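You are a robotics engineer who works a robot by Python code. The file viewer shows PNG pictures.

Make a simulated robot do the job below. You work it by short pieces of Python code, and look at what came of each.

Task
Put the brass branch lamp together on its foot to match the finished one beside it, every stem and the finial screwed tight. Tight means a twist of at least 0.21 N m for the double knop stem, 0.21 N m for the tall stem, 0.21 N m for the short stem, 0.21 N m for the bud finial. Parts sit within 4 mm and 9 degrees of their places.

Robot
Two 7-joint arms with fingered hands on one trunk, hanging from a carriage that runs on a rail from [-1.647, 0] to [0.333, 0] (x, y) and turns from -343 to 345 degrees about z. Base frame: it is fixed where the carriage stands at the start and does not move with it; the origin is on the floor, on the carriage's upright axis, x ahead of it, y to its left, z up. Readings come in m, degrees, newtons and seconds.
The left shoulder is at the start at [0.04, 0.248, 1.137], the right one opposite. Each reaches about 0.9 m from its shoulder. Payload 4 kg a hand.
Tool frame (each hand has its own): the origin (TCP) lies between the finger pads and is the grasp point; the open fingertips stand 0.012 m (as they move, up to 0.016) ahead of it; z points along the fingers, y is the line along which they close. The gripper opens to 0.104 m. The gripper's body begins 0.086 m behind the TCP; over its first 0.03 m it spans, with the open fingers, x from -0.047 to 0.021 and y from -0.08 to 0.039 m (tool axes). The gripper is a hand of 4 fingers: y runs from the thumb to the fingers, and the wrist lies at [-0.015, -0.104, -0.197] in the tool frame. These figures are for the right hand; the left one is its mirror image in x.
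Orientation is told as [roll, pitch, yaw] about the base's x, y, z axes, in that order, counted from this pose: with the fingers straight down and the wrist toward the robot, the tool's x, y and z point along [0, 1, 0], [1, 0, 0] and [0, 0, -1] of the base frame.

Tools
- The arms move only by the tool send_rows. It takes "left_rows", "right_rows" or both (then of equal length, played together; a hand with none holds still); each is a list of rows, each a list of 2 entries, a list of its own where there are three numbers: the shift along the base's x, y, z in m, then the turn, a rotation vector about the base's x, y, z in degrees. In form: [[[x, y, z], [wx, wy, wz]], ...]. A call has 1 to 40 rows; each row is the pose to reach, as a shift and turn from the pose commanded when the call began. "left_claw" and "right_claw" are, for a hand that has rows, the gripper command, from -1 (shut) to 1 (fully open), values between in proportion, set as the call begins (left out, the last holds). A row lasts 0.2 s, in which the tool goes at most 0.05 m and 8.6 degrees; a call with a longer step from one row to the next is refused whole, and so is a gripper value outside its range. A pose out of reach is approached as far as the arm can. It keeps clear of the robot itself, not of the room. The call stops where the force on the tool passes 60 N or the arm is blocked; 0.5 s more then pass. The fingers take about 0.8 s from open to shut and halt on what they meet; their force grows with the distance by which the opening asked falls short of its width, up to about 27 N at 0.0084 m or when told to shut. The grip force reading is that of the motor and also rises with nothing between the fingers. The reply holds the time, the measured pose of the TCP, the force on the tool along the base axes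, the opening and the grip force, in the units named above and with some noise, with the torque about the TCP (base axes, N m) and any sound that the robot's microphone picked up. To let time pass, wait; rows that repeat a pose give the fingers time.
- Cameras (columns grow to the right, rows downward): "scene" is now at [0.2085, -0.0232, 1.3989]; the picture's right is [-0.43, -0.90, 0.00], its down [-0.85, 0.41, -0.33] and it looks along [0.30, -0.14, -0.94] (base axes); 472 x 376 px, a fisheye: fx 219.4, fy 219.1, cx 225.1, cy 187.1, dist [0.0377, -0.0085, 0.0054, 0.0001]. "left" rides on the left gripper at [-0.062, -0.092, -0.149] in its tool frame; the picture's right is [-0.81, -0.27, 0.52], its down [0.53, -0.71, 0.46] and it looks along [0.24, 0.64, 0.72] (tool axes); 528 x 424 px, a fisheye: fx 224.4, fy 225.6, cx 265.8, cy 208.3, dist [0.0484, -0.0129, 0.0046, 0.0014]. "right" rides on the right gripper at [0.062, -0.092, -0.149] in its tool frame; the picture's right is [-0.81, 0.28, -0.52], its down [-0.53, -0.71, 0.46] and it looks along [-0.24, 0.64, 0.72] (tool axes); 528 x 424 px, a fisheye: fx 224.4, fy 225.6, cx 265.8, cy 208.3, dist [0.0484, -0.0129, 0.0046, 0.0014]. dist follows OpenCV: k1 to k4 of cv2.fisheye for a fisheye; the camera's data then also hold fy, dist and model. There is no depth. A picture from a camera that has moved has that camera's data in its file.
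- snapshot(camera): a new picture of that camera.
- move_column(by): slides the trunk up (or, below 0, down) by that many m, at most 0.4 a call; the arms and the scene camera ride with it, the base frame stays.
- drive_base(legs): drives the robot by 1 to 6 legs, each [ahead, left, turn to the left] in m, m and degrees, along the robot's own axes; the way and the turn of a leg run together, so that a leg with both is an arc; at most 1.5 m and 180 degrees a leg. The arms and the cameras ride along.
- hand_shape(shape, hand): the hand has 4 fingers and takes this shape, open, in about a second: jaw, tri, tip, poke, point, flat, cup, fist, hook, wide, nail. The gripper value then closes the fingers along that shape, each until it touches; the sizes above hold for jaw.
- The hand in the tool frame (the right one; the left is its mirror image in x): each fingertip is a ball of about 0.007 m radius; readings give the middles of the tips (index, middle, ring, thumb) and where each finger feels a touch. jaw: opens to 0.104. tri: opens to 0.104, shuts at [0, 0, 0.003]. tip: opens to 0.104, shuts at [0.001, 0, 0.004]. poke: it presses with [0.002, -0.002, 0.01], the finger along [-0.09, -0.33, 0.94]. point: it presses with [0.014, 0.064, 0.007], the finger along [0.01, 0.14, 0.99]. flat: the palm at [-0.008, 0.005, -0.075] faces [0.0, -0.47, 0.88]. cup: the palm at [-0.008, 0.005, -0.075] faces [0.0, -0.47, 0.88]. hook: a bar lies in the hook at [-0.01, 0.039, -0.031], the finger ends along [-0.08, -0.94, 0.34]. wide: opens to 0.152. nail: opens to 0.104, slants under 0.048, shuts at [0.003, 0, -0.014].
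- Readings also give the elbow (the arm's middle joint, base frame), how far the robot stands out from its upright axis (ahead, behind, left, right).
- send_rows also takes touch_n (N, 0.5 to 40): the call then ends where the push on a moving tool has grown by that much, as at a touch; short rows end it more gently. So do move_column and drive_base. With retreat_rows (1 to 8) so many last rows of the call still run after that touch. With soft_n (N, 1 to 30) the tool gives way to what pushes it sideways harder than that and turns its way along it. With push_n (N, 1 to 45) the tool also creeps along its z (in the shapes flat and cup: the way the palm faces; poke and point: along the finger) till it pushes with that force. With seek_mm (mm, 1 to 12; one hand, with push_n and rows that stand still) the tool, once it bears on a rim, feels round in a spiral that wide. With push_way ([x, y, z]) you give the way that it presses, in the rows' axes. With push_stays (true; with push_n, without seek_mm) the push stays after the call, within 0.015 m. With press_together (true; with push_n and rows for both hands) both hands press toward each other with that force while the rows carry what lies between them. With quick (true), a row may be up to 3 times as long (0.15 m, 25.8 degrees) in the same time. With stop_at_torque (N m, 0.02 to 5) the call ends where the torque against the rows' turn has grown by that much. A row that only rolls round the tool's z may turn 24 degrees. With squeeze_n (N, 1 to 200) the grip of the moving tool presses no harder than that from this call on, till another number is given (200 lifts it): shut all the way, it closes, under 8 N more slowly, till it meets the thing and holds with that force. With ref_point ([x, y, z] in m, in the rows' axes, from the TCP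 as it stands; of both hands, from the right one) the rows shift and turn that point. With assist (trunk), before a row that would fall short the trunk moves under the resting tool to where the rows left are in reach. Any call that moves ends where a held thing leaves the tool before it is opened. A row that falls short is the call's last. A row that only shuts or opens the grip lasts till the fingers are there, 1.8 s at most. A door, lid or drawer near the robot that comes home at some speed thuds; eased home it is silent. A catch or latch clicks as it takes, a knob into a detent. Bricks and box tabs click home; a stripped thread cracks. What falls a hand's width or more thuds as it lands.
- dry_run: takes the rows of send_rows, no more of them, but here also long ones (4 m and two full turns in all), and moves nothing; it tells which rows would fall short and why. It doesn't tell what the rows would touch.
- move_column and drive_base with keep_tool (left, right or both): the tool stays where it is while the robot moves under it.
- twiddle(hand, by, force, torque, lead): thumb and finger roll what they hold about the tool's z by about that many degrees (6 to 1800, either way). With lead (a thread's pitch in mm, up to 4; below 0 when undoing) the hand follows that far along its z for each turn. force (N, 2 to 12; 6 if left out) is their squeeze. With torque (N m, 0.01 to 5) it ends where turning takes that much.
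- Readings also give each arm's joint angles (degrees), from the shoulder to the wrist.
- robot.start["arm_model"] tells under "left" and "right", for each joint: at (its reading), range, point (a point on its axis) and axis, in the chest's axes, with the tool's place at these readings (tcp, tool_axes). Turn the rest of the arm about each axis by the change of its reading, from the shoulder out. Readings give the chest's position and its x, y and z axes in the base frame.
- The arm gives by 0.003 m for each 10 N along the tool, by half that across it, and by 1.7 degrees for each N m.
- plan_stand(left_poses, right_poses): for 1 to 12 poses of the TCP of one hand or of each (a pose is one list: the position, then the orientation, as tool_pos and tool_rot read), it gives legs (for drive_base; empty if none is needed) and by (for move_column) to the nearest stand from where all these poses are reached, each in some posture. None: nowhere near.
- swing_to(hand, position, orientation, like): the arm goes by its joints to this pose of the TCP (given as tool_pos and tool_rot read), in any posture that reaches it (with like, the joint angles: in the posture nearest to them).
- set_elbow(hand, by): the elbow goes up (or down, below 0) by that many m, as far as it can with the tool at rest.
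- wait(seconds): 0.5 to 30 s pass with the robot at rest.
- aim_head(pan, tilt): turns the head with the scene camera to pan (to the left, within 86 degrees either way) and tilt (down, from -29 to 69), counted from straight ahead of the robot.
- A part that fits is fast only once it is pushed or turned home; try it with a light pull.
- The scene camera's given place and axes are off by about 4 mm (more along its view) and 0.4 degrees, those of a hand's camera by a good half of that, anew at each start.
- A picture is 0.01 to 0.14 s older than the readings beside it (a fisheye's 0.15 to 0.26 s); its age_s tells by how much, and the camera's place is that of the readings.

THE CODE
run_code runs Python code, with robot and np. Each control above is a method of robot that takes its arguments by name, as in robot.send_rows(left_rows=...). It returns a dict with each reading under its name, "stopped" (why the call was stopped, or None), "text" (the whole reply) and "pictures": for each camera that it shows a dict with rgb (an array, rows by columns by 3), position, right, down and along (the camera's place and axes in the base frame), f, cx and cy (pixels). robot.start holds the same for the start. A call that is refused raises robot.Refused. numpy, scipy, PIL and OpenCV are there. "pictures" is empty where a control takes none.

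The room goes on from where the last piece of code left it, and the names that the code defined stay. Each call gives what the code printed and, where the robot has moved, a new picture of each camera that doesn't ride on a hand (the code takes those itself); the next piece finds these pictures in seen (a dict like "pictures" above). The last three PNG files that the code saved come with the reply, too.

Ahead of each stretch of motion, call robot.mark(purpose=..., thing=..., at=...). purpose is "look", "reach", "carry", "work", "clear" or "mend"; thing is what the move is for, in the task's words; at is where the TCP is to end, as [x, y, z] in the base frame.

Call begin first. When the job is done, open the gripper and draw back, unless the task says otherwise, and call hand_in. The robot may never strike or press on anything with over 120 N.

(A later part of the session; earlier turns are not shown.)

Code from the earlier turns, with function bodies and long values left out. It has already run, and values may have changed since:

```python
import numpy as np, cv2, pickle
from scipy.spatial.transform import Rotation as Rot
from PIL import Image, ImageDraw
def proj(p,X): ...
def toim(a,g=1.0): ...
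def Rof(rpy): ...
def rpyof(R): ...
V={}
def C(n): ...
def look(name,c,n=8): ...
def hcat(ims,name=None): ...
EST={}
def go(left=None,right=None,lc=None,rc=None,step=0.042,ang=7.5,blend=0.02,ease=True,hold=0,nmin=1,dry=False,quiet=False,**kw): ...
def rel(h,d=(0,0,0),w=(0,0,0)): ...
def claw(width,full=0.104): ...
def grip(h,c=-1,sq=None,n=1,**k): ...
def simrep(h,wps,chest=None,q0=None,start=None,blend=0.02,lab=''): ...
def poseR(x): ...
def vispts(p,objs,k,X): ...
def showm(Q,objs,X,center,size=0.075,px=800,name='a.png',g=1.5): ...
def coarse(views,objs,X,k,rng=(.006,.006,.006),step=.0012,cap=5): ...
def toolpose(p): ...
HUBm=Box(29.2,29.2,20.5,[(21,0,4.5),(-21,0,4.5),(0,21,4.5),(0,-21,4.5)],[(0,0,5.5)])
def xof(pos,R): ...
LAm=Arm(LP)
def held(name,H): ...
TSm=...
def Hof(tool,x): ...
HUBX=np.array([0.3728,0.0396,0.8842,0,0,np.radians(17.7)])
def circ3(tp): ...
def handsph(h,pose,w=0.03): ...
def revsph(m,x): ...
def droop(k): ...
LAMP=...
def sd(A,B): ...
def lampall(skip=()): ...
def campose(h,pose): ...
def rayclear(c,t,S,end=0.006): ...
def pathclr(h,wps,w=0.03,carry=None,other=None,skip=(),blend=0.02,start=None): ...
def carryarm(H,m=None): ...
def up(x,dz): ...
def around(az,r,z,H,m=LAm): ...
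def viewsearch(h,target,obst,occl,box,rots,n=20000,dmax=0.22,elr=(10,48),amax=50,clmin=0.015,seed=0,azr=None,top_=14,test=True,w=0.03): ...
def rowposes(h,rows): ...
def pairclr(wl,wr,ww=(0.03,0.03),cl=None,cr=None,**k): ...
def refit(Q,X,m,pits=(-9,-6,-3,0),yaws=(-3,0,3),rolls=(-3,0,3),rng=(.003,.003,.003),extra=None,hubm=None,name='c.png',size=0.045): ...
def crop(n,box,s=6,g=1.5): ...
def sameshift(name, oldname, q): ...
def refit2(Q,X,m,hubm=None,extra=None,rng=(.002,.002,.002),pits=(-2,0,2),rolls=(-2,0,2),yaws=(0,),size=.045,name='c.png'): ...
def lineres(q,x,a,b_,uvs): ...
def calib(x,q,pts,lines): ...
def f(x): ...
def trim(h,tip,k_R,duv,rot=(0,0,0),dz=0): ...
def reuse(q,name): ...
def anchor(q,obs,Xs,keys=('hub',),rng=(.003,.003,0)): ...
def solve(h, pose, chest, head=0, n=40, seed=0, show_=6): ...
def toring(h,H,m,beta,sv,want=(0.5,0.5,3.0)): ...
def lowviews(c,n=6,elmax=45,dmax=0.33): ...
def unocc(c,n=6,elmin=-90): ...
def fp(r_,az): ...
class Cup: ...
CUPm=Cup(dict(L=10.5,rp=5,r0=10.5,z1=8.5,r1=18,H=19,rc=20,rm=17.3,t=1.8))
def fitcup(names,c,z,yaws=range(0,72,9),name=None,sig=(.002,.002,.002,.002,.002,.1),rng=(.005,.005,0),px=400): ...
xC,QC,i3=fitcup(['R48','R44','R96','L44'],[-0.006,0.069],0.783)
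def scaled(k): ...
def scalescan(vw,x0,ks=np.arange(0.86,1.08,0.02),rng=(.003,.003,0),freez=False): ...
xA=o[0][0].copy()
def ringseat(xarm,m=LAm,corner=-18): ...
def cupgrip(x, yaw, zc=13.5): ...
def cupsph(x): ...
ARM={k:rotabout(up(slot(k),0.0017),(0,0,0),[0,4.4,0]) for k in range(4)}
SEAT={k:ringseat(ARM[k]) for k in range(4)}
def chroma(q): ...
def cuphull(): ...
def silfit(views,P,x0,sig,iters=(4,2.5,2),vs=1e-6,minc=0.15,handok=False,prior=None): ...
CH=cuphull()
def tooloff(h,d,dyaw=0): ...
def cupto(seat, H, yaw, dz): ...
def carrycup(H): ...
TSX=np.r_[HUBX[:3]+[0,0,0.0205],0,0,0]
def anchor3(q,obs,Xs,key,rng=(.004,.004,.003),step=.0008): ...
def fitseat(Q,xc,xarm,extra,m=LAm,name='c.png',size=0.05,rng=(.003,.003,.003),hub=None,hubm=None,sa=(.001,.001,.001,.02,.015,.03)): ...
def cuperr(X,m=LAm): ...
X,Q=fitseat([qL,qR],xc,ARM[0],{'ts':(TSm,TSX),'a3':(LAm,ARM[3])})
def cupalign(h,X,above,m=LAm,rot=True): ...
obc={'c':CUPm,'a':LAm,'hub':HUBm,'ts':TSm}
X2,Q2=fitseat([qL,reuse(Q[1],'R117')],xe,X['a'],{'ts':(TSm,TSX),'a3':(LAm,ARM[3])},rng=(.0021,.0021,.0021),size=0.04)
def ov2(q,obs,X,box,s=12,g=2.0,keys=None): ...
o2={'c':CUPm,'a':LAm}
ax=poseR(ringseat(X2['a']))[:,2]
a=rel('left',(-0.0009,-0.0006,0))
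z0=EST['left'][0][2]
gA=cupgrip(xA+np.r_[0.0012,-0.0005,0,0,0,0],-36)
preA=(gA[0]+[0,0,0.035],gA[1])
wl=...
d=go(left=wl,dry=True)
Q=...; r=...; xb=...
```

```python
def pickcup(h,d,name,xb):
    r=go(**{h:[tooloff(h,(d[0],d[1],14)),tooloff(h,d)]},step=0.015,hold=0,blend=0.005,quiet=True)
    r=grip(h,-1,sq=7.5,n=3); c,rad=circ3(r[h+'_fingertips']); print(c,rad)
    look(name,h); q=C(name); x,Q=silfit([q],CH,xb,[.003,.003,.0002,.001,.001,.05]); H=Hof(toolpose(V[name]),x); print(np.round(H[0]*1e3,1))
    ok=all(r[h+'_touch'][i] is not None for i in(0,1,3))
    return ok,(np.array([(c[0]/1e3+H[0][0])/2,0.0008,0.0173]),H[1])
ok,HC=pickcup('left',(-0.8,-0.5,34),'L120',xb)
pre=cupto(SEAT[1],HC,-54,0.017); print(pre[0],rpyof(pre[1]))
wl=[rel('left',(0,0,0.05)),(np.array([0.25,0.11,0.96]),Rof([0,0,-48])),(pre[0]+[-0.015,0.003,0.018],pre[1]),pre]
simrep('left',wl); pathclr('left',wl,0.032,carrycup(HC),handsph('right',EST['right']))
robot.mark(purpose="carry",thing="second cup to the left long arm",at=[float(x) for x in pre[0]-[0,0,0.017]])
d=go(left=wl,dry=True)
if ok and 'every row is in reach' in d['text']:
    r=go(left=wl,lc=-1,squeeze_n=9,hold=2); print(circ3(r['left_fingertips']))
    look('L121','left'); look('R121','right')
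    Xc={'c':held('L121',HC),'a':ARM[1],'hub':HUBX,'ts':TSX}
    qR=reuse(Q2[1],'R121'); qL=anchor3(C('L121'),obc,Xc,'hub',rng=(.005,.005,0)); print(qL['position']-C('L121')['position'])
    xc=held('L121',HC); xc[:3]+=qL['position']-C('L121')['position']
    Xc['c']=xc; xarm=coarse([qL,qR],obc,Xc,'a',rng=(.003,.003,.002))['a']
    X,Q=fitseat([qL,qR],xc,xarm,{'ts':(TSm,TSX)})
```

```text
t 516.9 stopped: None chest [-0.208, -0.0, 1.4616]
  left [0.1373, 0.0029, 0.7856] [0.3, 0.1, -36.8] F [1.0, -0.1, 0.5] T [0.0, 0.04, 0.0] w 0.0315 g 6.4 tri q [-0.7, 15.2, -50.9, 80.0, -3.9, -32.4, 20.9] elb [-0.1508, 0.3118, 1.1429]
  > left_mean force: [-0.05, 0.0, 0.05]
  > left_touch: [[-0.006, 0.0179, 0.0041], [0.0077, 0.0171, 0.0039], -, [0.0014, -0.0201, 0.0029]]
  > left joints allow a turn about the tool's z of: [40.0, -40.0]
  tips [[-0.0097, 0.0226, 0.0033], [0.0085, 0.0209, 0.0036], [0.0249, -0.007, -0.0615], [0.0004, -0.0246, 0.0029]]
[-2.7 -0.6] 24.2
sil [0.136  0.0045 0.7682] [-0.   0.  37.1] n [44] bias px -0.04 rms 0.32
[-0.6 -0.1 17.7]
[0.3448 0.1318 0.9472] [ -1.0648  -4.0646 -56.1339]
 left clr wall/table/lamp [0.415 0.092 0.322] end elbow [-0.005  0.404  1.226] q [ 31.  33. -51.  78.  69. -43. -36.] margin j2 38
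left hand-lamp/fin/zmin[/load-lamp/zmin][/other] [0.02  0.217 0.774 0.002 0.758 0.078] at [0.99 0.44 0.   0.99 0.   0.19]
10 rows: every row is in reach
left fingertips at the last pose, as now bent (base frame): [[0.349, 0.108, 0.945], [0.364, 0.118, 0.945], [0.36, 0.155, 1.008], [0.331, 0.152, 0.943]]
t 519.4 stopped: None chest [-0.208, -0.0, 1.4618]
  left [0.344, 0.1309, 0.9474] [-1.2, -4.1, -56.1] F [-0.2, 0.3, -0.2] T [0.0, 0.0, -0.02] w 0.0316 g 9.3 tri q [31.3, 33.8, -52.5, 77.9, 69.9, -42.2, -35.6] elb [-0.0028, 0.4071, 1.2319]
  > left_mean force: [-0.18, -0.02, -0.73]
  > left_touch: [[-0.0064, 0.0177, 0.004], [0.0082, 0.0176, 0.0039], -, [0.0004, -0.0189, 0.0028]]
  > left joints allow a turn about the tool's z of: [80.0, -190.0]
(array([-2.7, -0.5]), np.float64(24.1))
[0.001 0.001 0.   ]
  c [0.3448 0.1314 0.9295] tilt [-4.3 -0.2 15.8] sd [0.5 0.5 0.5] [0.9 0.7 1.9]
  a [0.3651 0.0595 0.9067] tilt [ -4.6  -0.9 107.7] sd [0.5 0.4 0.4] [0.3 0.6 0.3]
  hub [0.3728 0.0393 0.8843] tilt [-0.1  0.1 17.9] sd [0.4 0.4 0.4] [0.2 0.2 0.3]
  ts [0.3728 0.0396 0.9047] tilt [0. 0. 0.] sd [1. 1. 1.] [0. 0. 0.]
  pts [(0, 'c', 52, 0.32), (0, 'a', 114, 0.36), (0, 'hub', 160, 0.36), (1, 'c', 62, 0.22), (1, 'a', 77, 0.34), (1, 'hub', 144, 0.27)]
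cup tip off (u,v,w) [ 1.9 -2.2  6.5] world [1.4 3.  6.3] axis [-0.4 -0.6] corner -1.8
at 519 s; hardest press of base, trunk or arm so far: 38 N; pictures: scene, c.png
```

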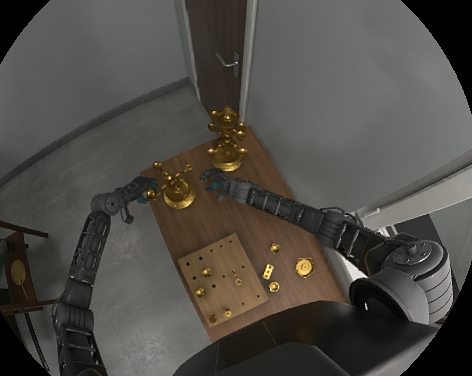

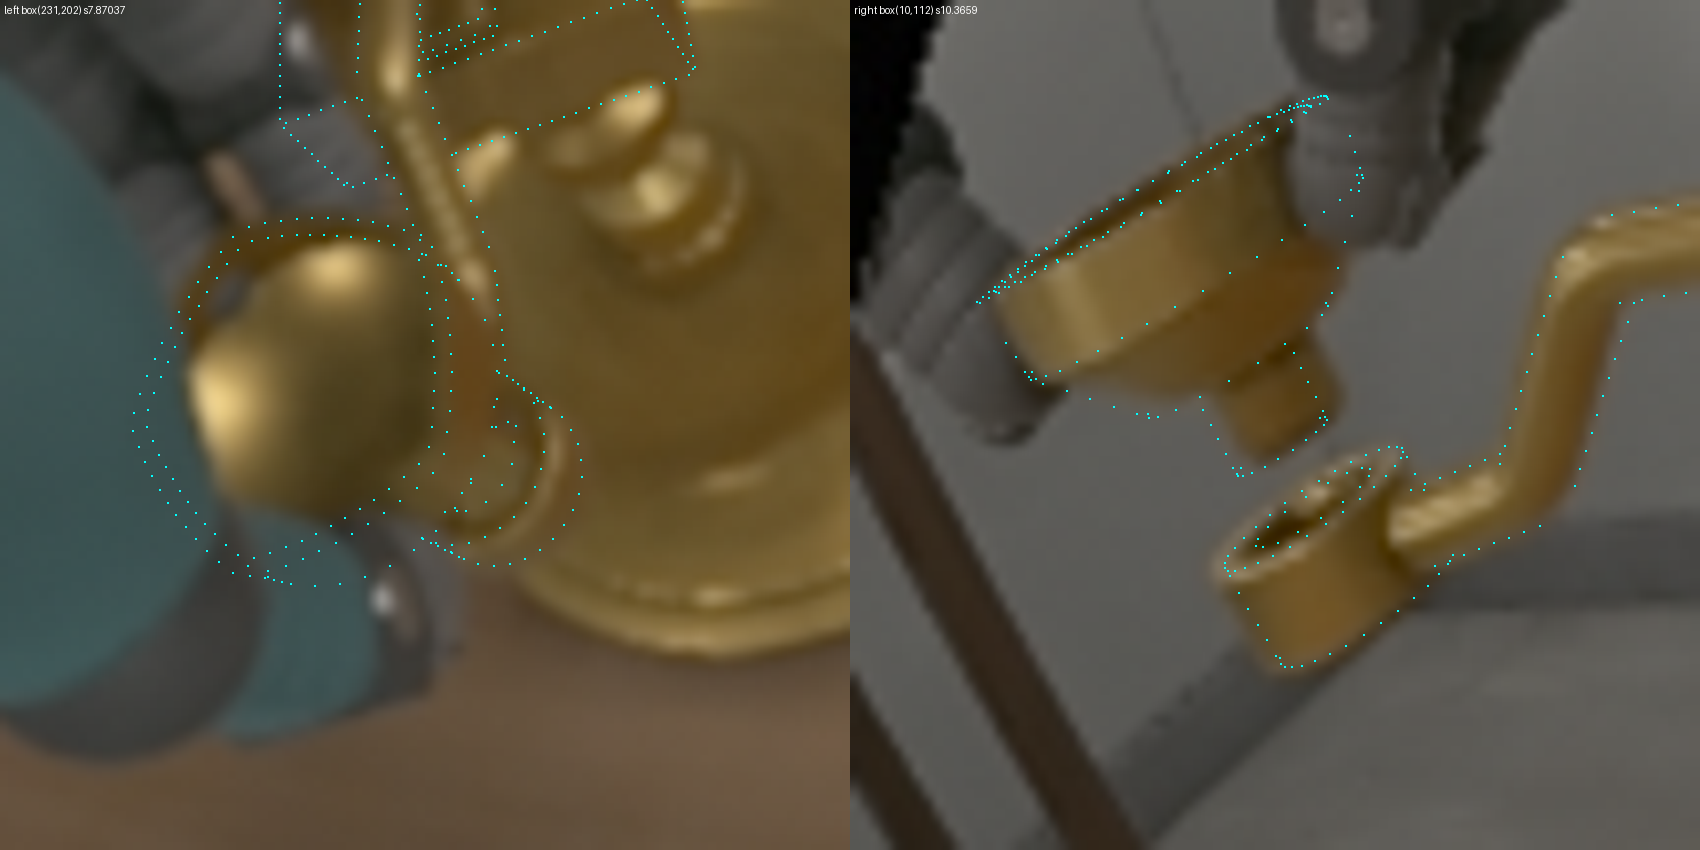

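```python
ax=poseR(ringseat(X['a']))[:,2]; dw=np.array([-0.00375,-0.00163,0])-ax*0.0045
r=go(left=[rel('left',dw)],step=0.005,hold=2)
look('L122','left'); look('R122','right')
tip,s,Rs,Rc=cuperr(X); xe=xof(s[:3]+ax*0.012,Rs@Rot.from_rotvec([0,0,-18],degrees=True).as_matrix())
qL=anchor3(sameshift('L122','L121',Q[0]),obc,{**X,'c':xe},'hub',rng=(.002,.002,0),step=.0005)
X2,Q2=fitseat([qL,reuse(Q[1],'R122')],xe,X['a'],{'ts':(TSm,TSX)},rng=(.0014,.0014,.0014),size=0.04)
```

```text
t 520.3 stopped: None chest [-0.2081, -0.0, 1.4617]
  left [0.3414, 0.1291, 0.9425] [-1.2, -4.0, -56.1] F [0.4, 0.5, -1.0] T [0.0, 0.02, -0.06] w 0.0316 g 9.3 tri q [30.7, 33.7, -52.7, 78.2, 69.2, -41.7, -35.2] elb [-0.0061, 0.4067, 1.2279]
  > left_mean force: [-0.07, -0.37, -0.66]
  > left_touch: [[-0.0056, 0.0175, 0.0038], [0.008, 0.0162, 0.0042], -, [0.0, -0.0192, 0.0025]]
  > left joints allow a turn about the tool's z of: [80.0, -190.0]
cup tip off (u,v,w) [ 1.9 -2.2  6.5] world [1.4 3.  6.3] axis [-0.4 -0.6] corner -1.8
  c [0.344  0.1301 0.924 ] tilt [-4.9 -1.3 88.9] sd [0.5 0.5 0.5] [0.7 0.7 1.7]
  a [0.3649 0.0594 0.9062] tilt [ -4.9  -0.5 107.6] sd [0.5 0.4 0.4] [0.3 0.6 0.3]
  hub [0.3727 0.0395 0.8843] tilt [ 0.1  0.1 17.9] sd [0.4 0.4 0.4] [0.2 0.2 0.3]
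  ts [0.3728 0.0396 0.9047] tilt [0. 0. 0.] sd [1. 1. 1.] [0. 0. 0.]
  pts [(0, 'c', 40, 0.32), (0, 'a', 90, 0.31), (0, 'hub', 158, 0.29), (1, 'c', 75, 0.28), (1, 'a', 81, 0.29), (1, 'hub', 149, 0.29)]
cup tip off (u,v,w) [ 1.2 -1.2  1.9] world [0.8 1.6 1.7] axis [0.2 0.7] corner -0.8
at 520 s; hardest press of base, trunk or arm so far: 38 N; pictures: scene, c.png
```

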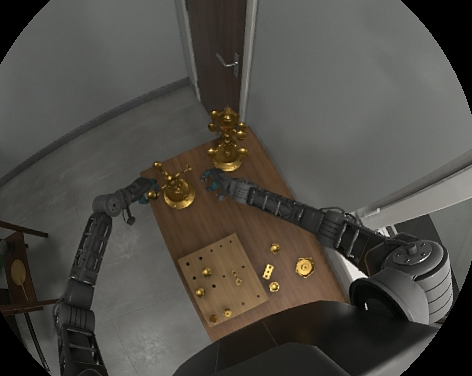

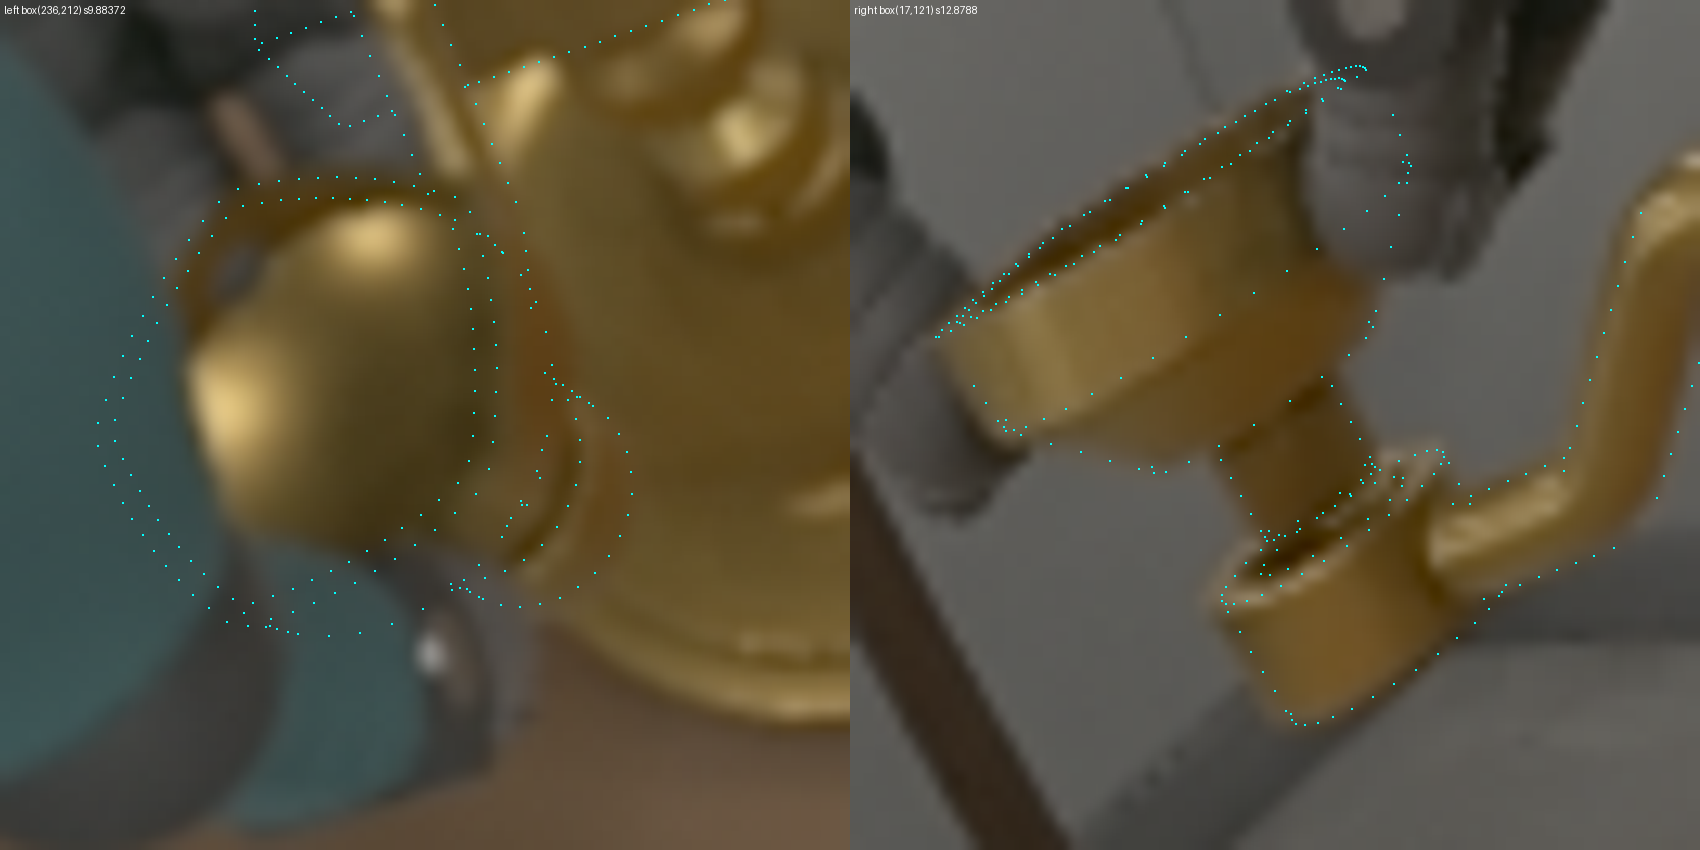

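```python
def setcup(h,d,ax,depth=0.0145):
    a=rel(h,d); z0=EST[h][0][2]
    go(**{h:[a]},hold=0,quiet=True)
    r=go(**{h:[(a[0]-ax*depth,a[1])]},step=0.0017,ease=False,touch_n=1.5); s=z0-r[h+'_tool_pos'][2]; print('sank',s); return s
s_=setcup('left',(-0.0009,-0.0005,0),ax)
look('L123','left'); look('R123','right')
hcat([crop('L123',(245,220,325,300),10,1.8),crop('R123',(15,115,95,195),10,1.8)],'c.png')
```

```text
t 523.4 stopped: stopped in row 9 (left hand): the force on the tool changed by as much as was asked; the commanded pose now lies on the row's line, as far along as the tool got chest [-0.208, -0.0001, 1.4617]
  left [0.34, 0.128, 0.9305] [-1.2, -4.0, -56.1] F [0.3, -0.8, 0.1] T [0.0, 0.0, 0.0] w 0.0307 g 8.9 tri q [30.4, 32.6, -52.8, 75.9, 69.8, -40.6, -37.0] elb [-0.0042, 0.4009, 1.2232]
  > left_touch: [[-0.0062, 0.0177, 0.0046], [0.0081, 0.0165, 0.0034], -, [0.0015, -0.0181, 0.0034]]
  > left joints allow a turn about the tool's z of: [80.0, -190.0]
  > stopped in row 9 (left hand): the force on the tool changed by as much as was asked; the commanded pose now lies on the row's line, as far along as the tool got
sank 0.012205741579444762
at 524 s; hardest press of base, trunk or arm so far: 38 N; pictures: scene, c.png
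```

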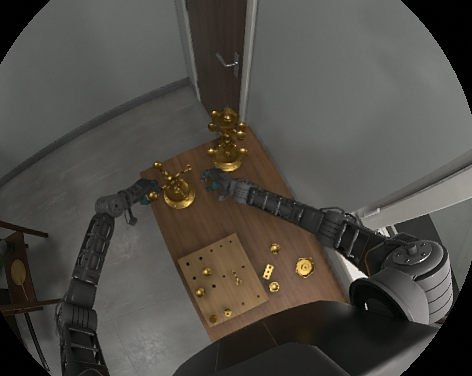

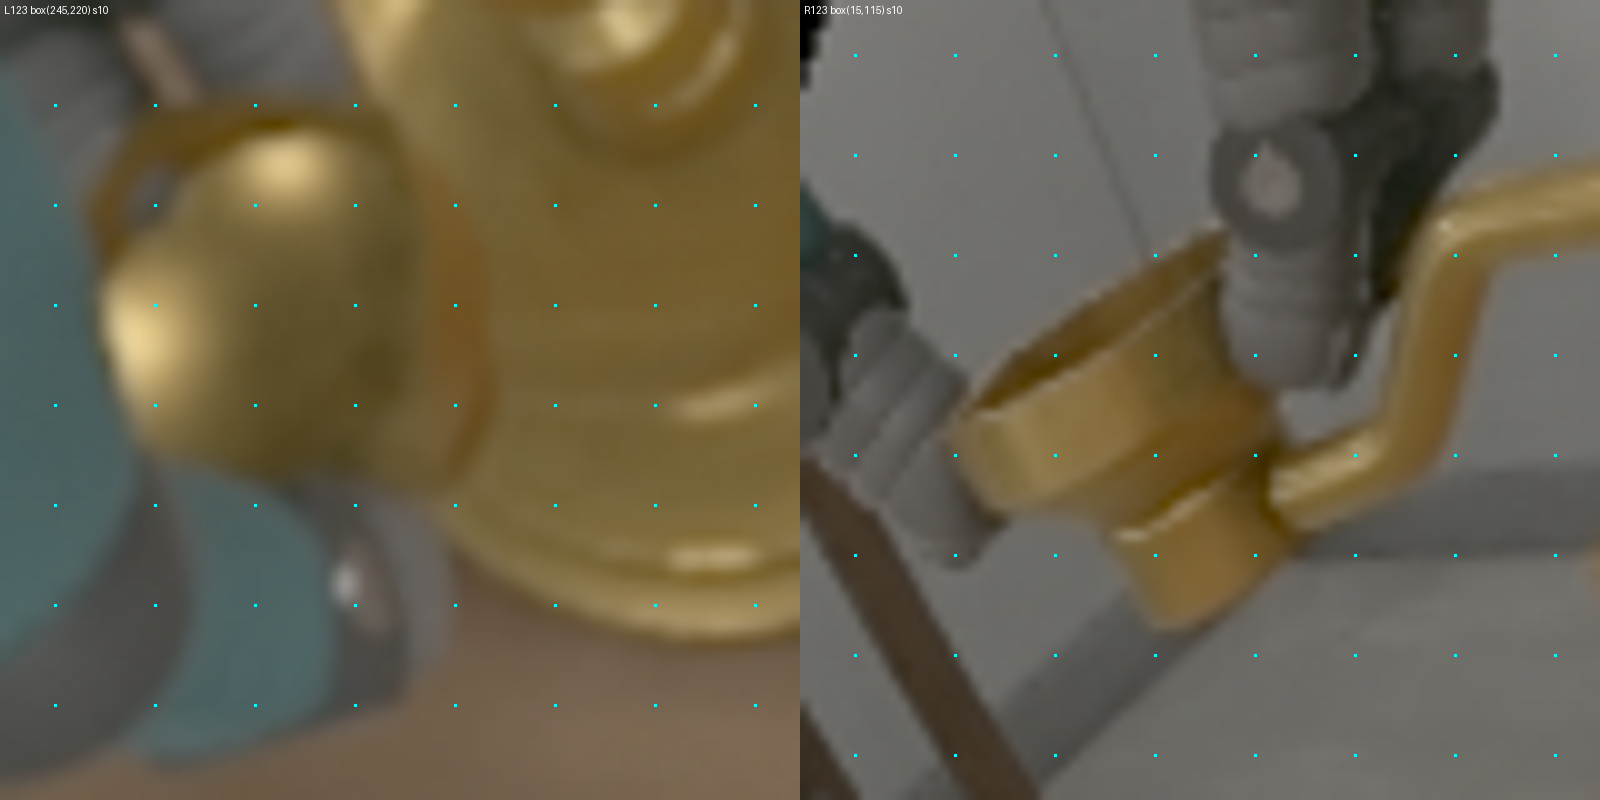

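```python
ARM[1]=X2['a']; LAMP['c1']=cupsph(ringseat(ARM[1]))
def seecup(h,name,x0,yaw):
    look(name,h); q=C(name)
    xb,Q,im=fitcup([name],x0[:2],x0[2],yaws=(yaw,),sig=(.003,.003,.0003,.002,.002,.1)); xb[:3]-=Q[0]['position']-q['position']
    xb2,Q=silfit([q],CH,xb,[.003,.003,.0002,.001,.001,.1])
    hcat([im,showm(Q,{'a':CUPm},{'a':xb2},xb2[:3]+[0,0,.008],size=0.035,px=400,name=None)],'c.png')
    for x_ in(xb,xb2): print(np.round(Hof(toolpose(V[name]),x_)[0]*1e3,1),np.degrees(x_[5]))
    return xb
robot.mark(purpose="clear",thing="second cup",at=[0.34,0.13,0.965])
r=grip('left',claw(0.041))
xC[2]=0.7835; gC=cupgrip(xC,-53); preC=(gC[0]+[0,0,0.035],gC[1])
a=rel('left',(0,0,0.03)); wl=[(np.array([0.28,0.135,0.975]),Rof([0,0,-55])),(preC[0]+[0.03,0.005,0.04],preC[1]),preC]
simrep('left',[a]+wl); pathclr('left',[a]+wl,0.045,None,handsph('right',EST['right']),skip=('c1','a1'))
robot.mark(purpose="reach",thing="third cup",at=[float(x) for x in gC[0]])
d=go(left=[a]+wl,dry=True)
if 'every row is in reach' in d['text']:
    r=go(left=[a],ease=False,quiet=True)
    r=go(left=wl,lc=claw(0.047),hold=2)
    xb=seecup('left','L124',xC,19)
```

```text
t 525.2 stopped: None chest [-0.208, -0.0, 1.4617]
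  left [0.34, 0.1284, 0.9304] [-1.2, -4.0, -56.1] F [0.8, 0.0, 0.3] T [0.0, 0.0, 0.01] w 0.0401 g 0.0 tri q [30.3, 32.6, -52.8, 75.9, 69.9, -40.6, -37.1] elb [-0.0042, 0.4009, 1.2232]
  > left_mean force: [-0.14, 0.04, 0.5]
  > left_touch: [[-0.0087, 0.0315, 0.0099], -, -, -]
  > left joints allow a turn about the tool's z of: [80.0, -190.0]
  tips [[-0.0092, 0.0264, 0.0038], [0.008, 0.0269, 0.0037], [0.0257, -0.0064, -0.0633], [-0.0001, -0.0287, 0.0028]]
 left clr wall/table/lamp [0.494 0.114 0.351] end elbow [-0.224  0.427  1.195] q [-16.  38. -54. 107.   1. -31.  11.] margin j4 30
left hand-lamp/fin/zmin[/load-lamp/zmin][/other] [0.024 0.209 0.825 0.134] at [0.   0.   0.99 0.51]
12 rows: every row is in reach
left fingertips at the last pose, as now bent (base frame): [[0.002, 0.043, 0.832], [0.016, 0.052, 0.832], [0.011, 0.089, 0.898], [-0.024, 0.092, 0.833]]
t 529.0 stopped: None chest [-0.208, -0.0, 1.4617]
  left [-0.0069, 0.0685, 0.8357] [0.2, -0.2, -53.1] F [0.1, -0.6, -0.3] T [-0.01, -0.01, -0.02] w 0.0463 g 0.0 tri q [-16.7, 37.4, -52.9, 107.0, 0.6, -30.4, 10.4] elb [-0.2253, 0.4261, 1.1927]
  > left_mean force: [0.04, -0.14, -0.12]
  > left joints allow a turn about the tool's z of: [250.0, -50.0]
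  a [-0.0078  0.0708  0.7835] tilt [-0.  -0.  19.5] sd [1.5 1.4 0.3] [0.1 0.1 1.5]
  pts [(0, 'a', 73, 0.21)]
sil [-0.0088  0.0711  0.7839] [-0.  -0.  20.3] n [92] bias px -0.94 rms 0.27
[-0.8 -2.  49.4] 19.509015604266366
[-1.4 -2.7 49.4] 20.288239412008853
at 529 s; hardest press of base, trunk or arm so far: 38 N; pictures: scene, c.png
```

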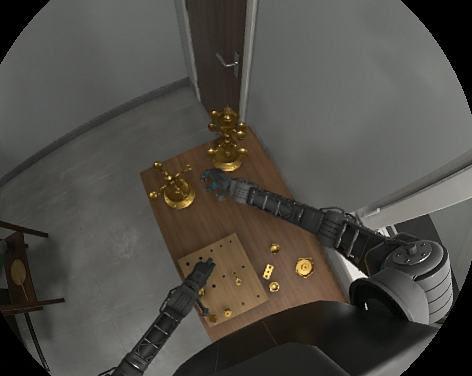

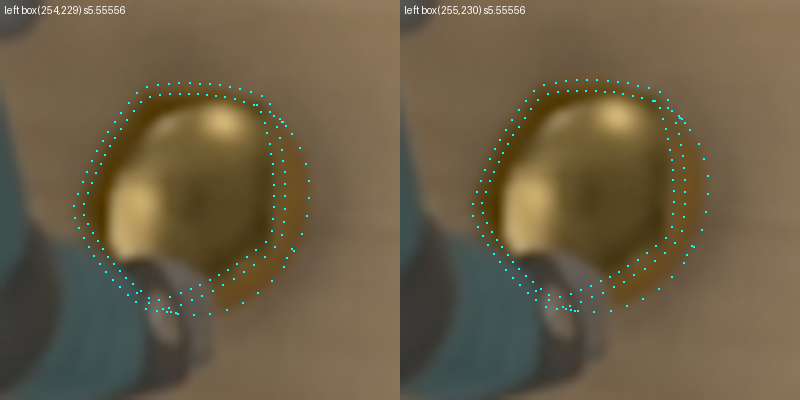

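```python
ok,HC=pickcup('left',(-0.3,-1.2,34.5),'L125',xb)
HC=(np.array([np.clip(HC[0][0],-.0006,.001),0.0003,0.0173]),HC[1])
pre=cupto(SEAT[3],HC,-18,0.017); print(pre[0],rpyof(pre[1]))
wl=[rel('left',(0,0,0.045)),(np.array([0.22,0.02,0.975]),Rof([0,0,-32])),(np.array([0.34,-0.04,0.985]),Rof([0,0,-22])),(pre[0]+[-0.008,-0.002,0.018],pre[1]),pre]
simrep('left',wl); pathclr('left',wl,0.032,carrycup(HC),handsph('right',EST['right']))
robot.mark(purpose="carry",thing="third cup to the right long arm",at=[float(x) for x in pre[0]-[0,0,0.017]])
d=go(left=wl,dry=True)
def seeseat(k,ln,rn,qRold,extra={}):
    look(ln,'left'); look(rn,'right')
    Xc={'c':held(ln,HC),'a':ARM[k],'hub':HUBX,'ts':TSX}
    qR=reuse(qRold,rn); qL=anchor3(C(ln),obc,Xc,'hub',rng=(.006,.006,0)); print(qL['position']-C(ln)['position'])
    xc=held(ln,HC); xc[:3]+=qL['position']-C(ln)['position']
    Xc['c']=xc; xarm=coarse([qL,qR],obc,Xc,'a',rng=(.002,.002,.002),step=.0007)['a']
    return fitseat([qL,qR],xc,xarm,{'ts':(TSm,TSX),**extra})
if ok and 'every row is in reach' in d['text']:
    r=go(left=wl,lc=-1,squeeze_n=9,hold=2); print(circ3(r['left_fingertips']))
    X,Q=seeseat(3,'L126','R126',Q2[1])
```

```text
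t 532.0 stopped: None chest [-0.2081, -0.0, 1.4618]
  left [-0.0059, 0.0701, 0.801] [0.2, -0.2, -53.1] F [-0.3, 0.4, -0.5] T [0.0, 0.01, -0.01] w 0.0335 g 6.2 tri q [-15.4, 34.6, -53.7, 99.4, 0.4, -25.6, 9.8] elb [-0.2231, 0.4133, 1.1883]
  > left_mean force: [0.15, -0.18, -0.06]
  > left_touch: [[-0.007, 0.0192, 0.0032], [0.0055, 0.0189, 0.0026], -, [-0.0008, -0.0182, 0.0029]]
  > left joints allow a turn about the tool's z of: [50.0, -50.0]
  tips [[-0.0091, 0.024, 0.0038], [0.0096, 0.0241, 0.0032], [0.0247, -0.0063, -0.0632], [-0.0001, -0.0246, 0.0033]]
[0.4 0.6] 25.2
sil [-0.0082  0.0701  0.7839] [-0.  -0.  18.7] n [43] bias px -0.23 rms 0.3
[-1.   0.7 16.9]
[ 0.4015 -0.0507  0.9474] [  3.6308   2.5312 -17.7627]
 left clr wall/table/lamp [0.374 0.087 0.115] end elbow [0.031 0.186 1.211] q [ 34.  -7. -42.  53.  -0. -54.  25.] margin j2 16
left hand-lamp/fin/zmin[/load-lamp/zmin][/other] [0.025 0.053 0.79  0.002 0.774 0.062] at [0.99 0.99 0.   0.99 0.   0.53]
14 rows: every row is in reach
left fingertips at the last pose, as now bent (base frame): [[0.421, -0.066, 0.942], [0.427, -0.049, 0.944], [0.405, -0.03, 1.012], [0.379, -0.043, 0.945]]
t 535.5 stopped: None chest [-0.208, -0.0, 1.4623]
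  left [0.4015, -0.05, 0.9482] [3.7, 2.3, -18.0] F [0.2, 0.6, -0.6] T [-0.04, 0.0, 0.01] w 0.0311 g 9.0 tri q [38.2, -2.5, -52.9, 54.7, 7.4, -53.7, 32.2] elb [0.0469, 0.2051, 1.2205]
  > left_mean force: [0.46, -0.05, -0.96]
  > left_touch: [[-0.0081, 0.0192, 0.0042], [0.0065, 0.019, 0.0042], -, [-0.0014, -0.0181, 0.0033]]
  > left joints allow a turn about the tool's z of: [60.0, -40.0]
(array([0.7, 1. ]), np.float64(24.1))
[ 0.0004 -0.0036  0.    ]
  c [ 0.399  -0.0557  0.9288] tilt [ 4.2  1.1 54.2] sd [0.6 0.5 0.5] [0.8 0.7 1.8]
  a [0.3792 0.0192 0.9064] tilt [  5.5   1.6 -70.6] sd [0.5 0.4 0.5] [0.4 0.6 0.4]
  hub [0.3728 0.0393 0.8844] tilt [ 0.  -0.  18.1] sd [0.4 0.4 0.4] [0.2 0.2 0.2]
  ts [0.3728 0.0396 0.9047] tilt [0. 0. 0.] sd [1. 1. 1.] [0. 0. 0.]
  pts [(0, 'c', 56, 0.51), (0, 'a', 87, 0.48), (0, 'hub', 187, 0.3), (1, 'c', 51, 0.34), (1, 'a', 81, 0.35), (1, 'hub', 137, 0.24)]
cup tip off (u,v,w) [ 4.  -6.1  7.7] world [-4.2 -6.5  7.2] axis [-1.4 -0. ] corner -1.2
at 535 s; hardest press of base, trunk or arm so far: 38 N; pictures: scene, c.png
```

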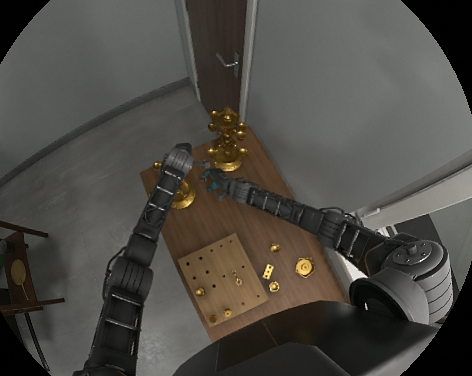

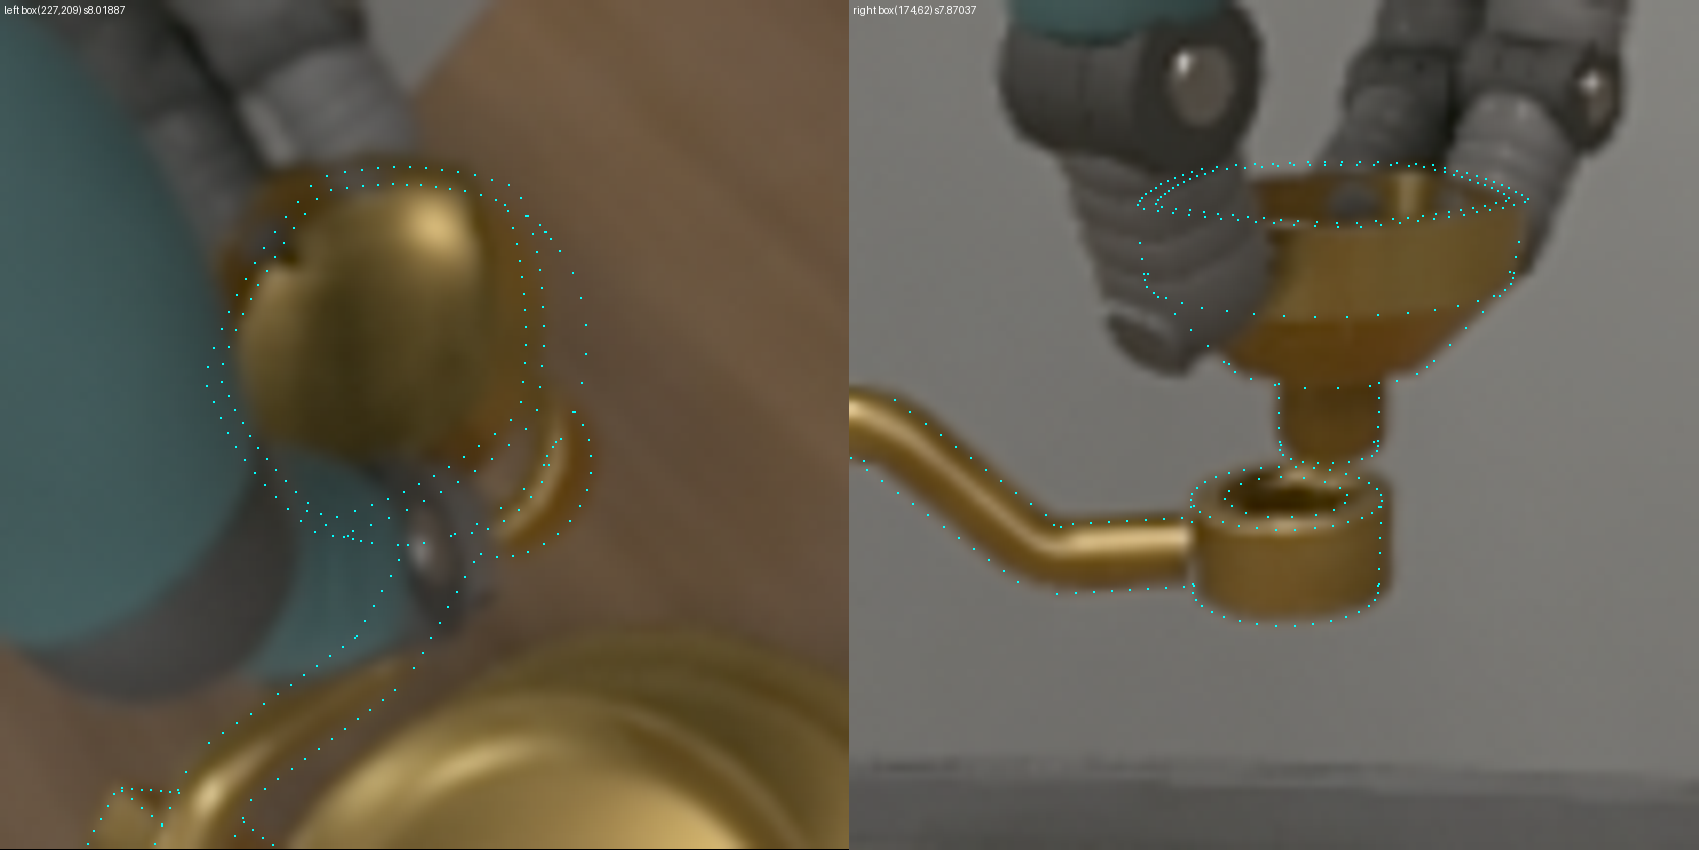

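```python
import inspect
print(X)
xc=held('L126',HC); print('held',np.round(xc,4)); sh=Q[0]['position']-C('L126')['position']; print('shift L',sh, 'shift R',Q[1]['position']-C('R126')['position'])
xc[:3]+=sh
Xp=dict(X); Xp['c']=xc
obs={'c':CUPm,'a':LAm,'hub':HUBm,'ts':TSm}
cuperr(Xp)
s=ringseat(X['a']); showm(Q,obs,Xp,s[:3]+[0,0,0.008],size=0.05,px=850,name='c.png')
```

```text
{'c': array([ 0.399 , -0.0557,  0.9288,  0.0731,  0.0195,  0.9467]), 'a': array([ 0.3792,  0.0192,  0.9064,  0.0955,  0.0281, -1.2314]), 'hub': array([ 0.3728,  0.0393,  0.8844,  0.0002, -0.0007,  0.316 ]), 'ts': array([0.3728, 0.0396, 0.9047, 0.    , 0.    , 0.    ])}
held [ 0.4016 -0.0492  0.932   0.0716  0.0232  0.9356]
shift L [ 0.0006 -0.0033 -0.0005] shift R [-0.0024 -0.004  -0.0014]
cup tip off (u,v,w) [ 1.9 -2.1 10.2] world [-1.1 -3.4 10. ] axis [-1.4  0.2] corner -1.9
at 535 s; hardest press of base, trunk or arm so far: 38 N; pictures: c.png
```

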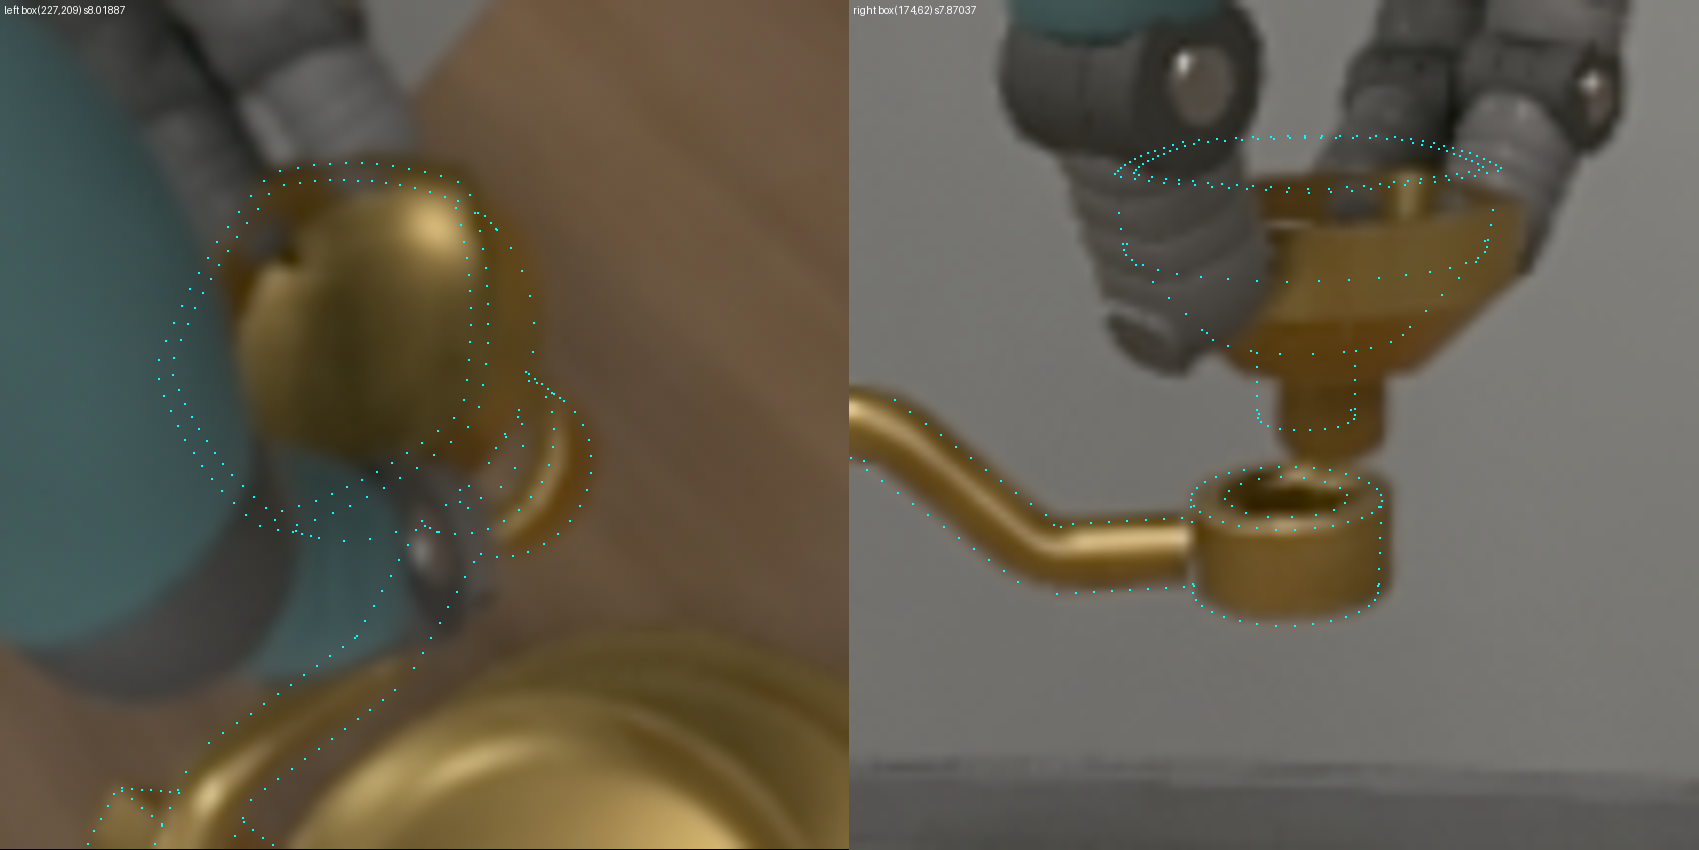

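```python
ray=xc[:3]-Q[0]['position']; ray/=np.linalg.norm(ray); print(ray)
tipW=lambda x: x[:3]+poseR(x)@[0,0,-0.010]
u0=proj(Q[1],tipW(xc)); print(u0, proj(Q[1],tipW(xc)+ray*0.003))
x1=xc.copy(); x1[:3]+=ray*0.0033
X2,Q2=fitseat(Q,x1,X['a'],{'ts':(TSm,TSX)},rng=None)
print(np.round(Hof(toolpose(V['L126']),np.r_[X2['c'][:3]-(Q2[0]['position']-C('L126')['position']),X2['c'][3:]])[0]*1e3,1))
```

```text
[ 0.5165  0.2109 -0.8299]
[231.6016 114.4244] [231.5547 116.5684]
  c [ 0.4036 -0.0515  0.9285] tilt [ 3.9  0.3 57.1] sd [0.6 0.5 0.5] [0.8 0.8 1.4]
  a [0.3791 0.0194 0.9065] tilt [  5.8   1.7 -70.3] sd [0.5 0.4 0.5] [0.4 0.6 0.4]
  hub [0.3728 0.0394 0.8843] tilt [ 0. -0. 18.] sd [0.4 0.4 0.4] [0.2 0.2 0.2]
  ts [0.3728 0.0396 0.9047] tilt [0. 0. 0.] sd [1. 1. 1.] [0. 0. 0.]
  pts [(0, 'c', 48, 0.47), (0, 'a', 97, 0.39), (0, 'hub', 186, 0.32), (1, 'c', 47, 0.42), (1, 'a', 84, 0.36), (1, 'hub', 142, 0.27)]
cup tip off (u,v,w) [ 1.9 -0.7  7.7] world [ 0.2 -2.8  7.4] axis [-2.3 -0.7] corner 1.4
[ 0.6  1.4 20.1]
at 535 s; hardest press of base, trunk or arm so far: 38 N; pictures: c.png
```

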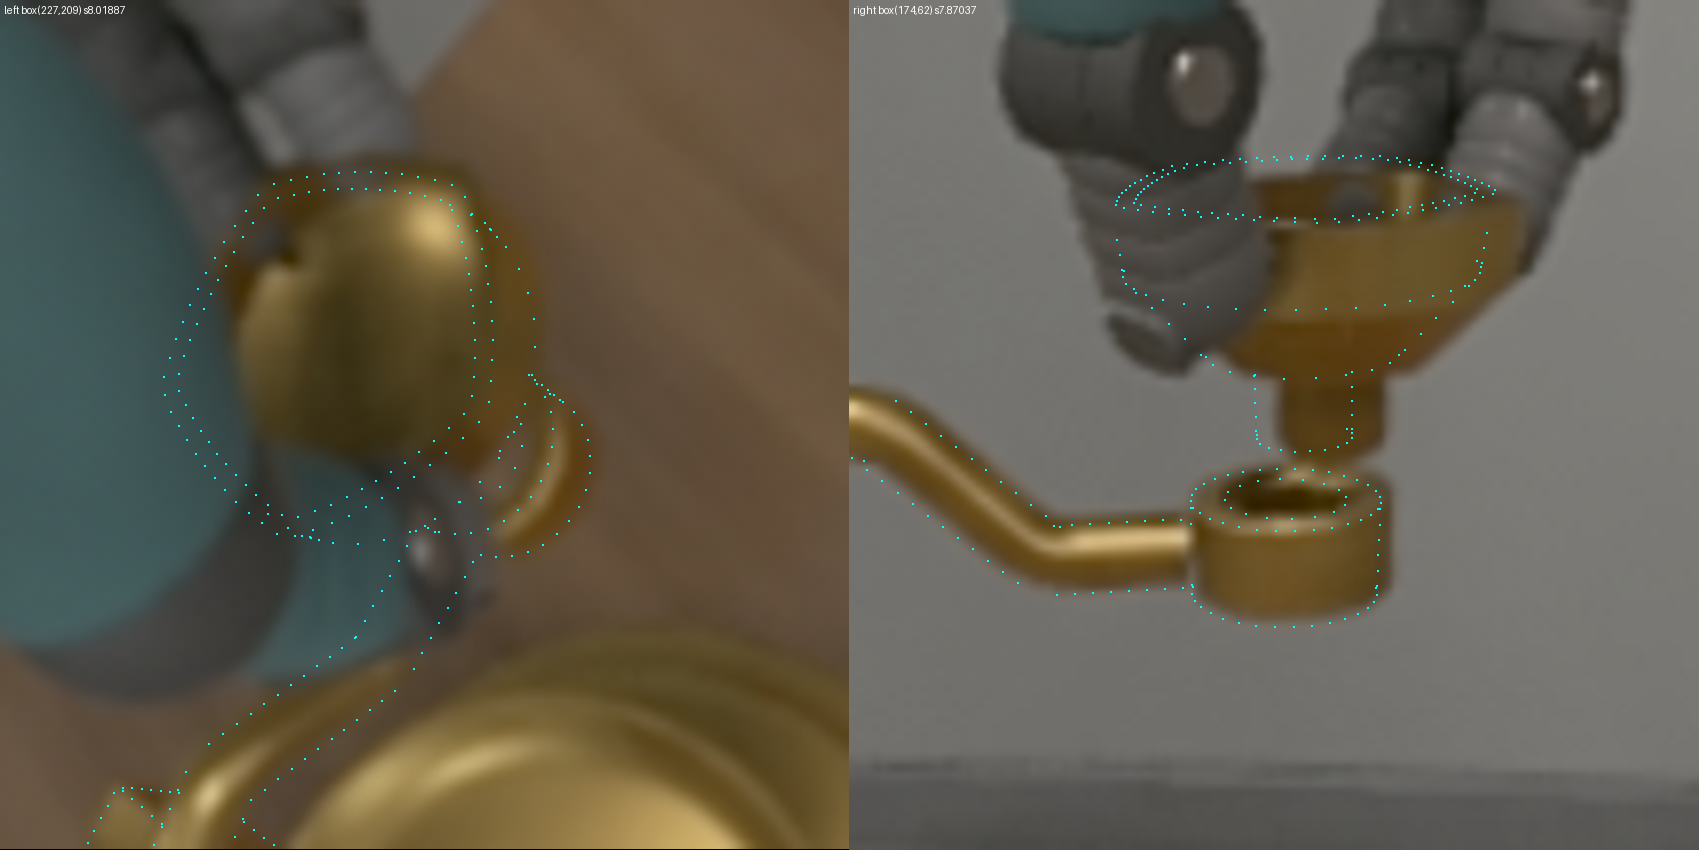

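```python
Rs=poseR(ringseat(X2['a'],LAm,0))
x1=X2['c'].copy(); x1[:3]+=Rs[:,0]*0.0028+[0,0,-0.0008]; x1[3:]=xc[3:]
X3,Q3=fitseat(Q2,x1,X2['a'],{'ts':(TSm,TSX)},rng=None)
print(np.round(Hof(toolpose(V['L126']),np.r_[X3['c'][:3]-(Q3[0]['position']-C('L126')['position']),X3['c'][3:]])[0]*1e3,1))
```

```text
c [ 0.4054 -0.0537  0.9268] tilt [ 3.1  1.1 53.6] sd [0.6 0.5 0.5] [0.8 0.6 1.5]
  a [0.379  0.0196 0.9065] tilt [  5.8   1.8 -70.3] sd [0.5 0.4 0.5] [0.4 0.6 0.4]
  hub [0.3727 0.0394 0.8843] tilt [ 0. -0. 18.] sd [0.4 0.4 0.4] [0.2 0.2 0.2]
  ts [0.3728 0.0396 0.9047] tilt [0. 0. 0.] sd [1. 1. 1.] [0. 0. 0.]
  pts [(0, 'c', 55, 0.24), (0, 'a', 99, 0.44), (0, 'hub', 186, 0.31), (1, 'c', 56, 0.36), (1, 'a', 79, 0.35), (1, 'hub', 138, 0.26)]
cup tip off (u,v,w) [4.9 0.2 6.3] world [ 2.  -5.2  5.7] axis [-2.7  0.3] corner -2.1
[-1.1  3.8 21.4]
at 535 s; hardest press of base, trunk or arm so far: 38 N; pictures: c.png
```

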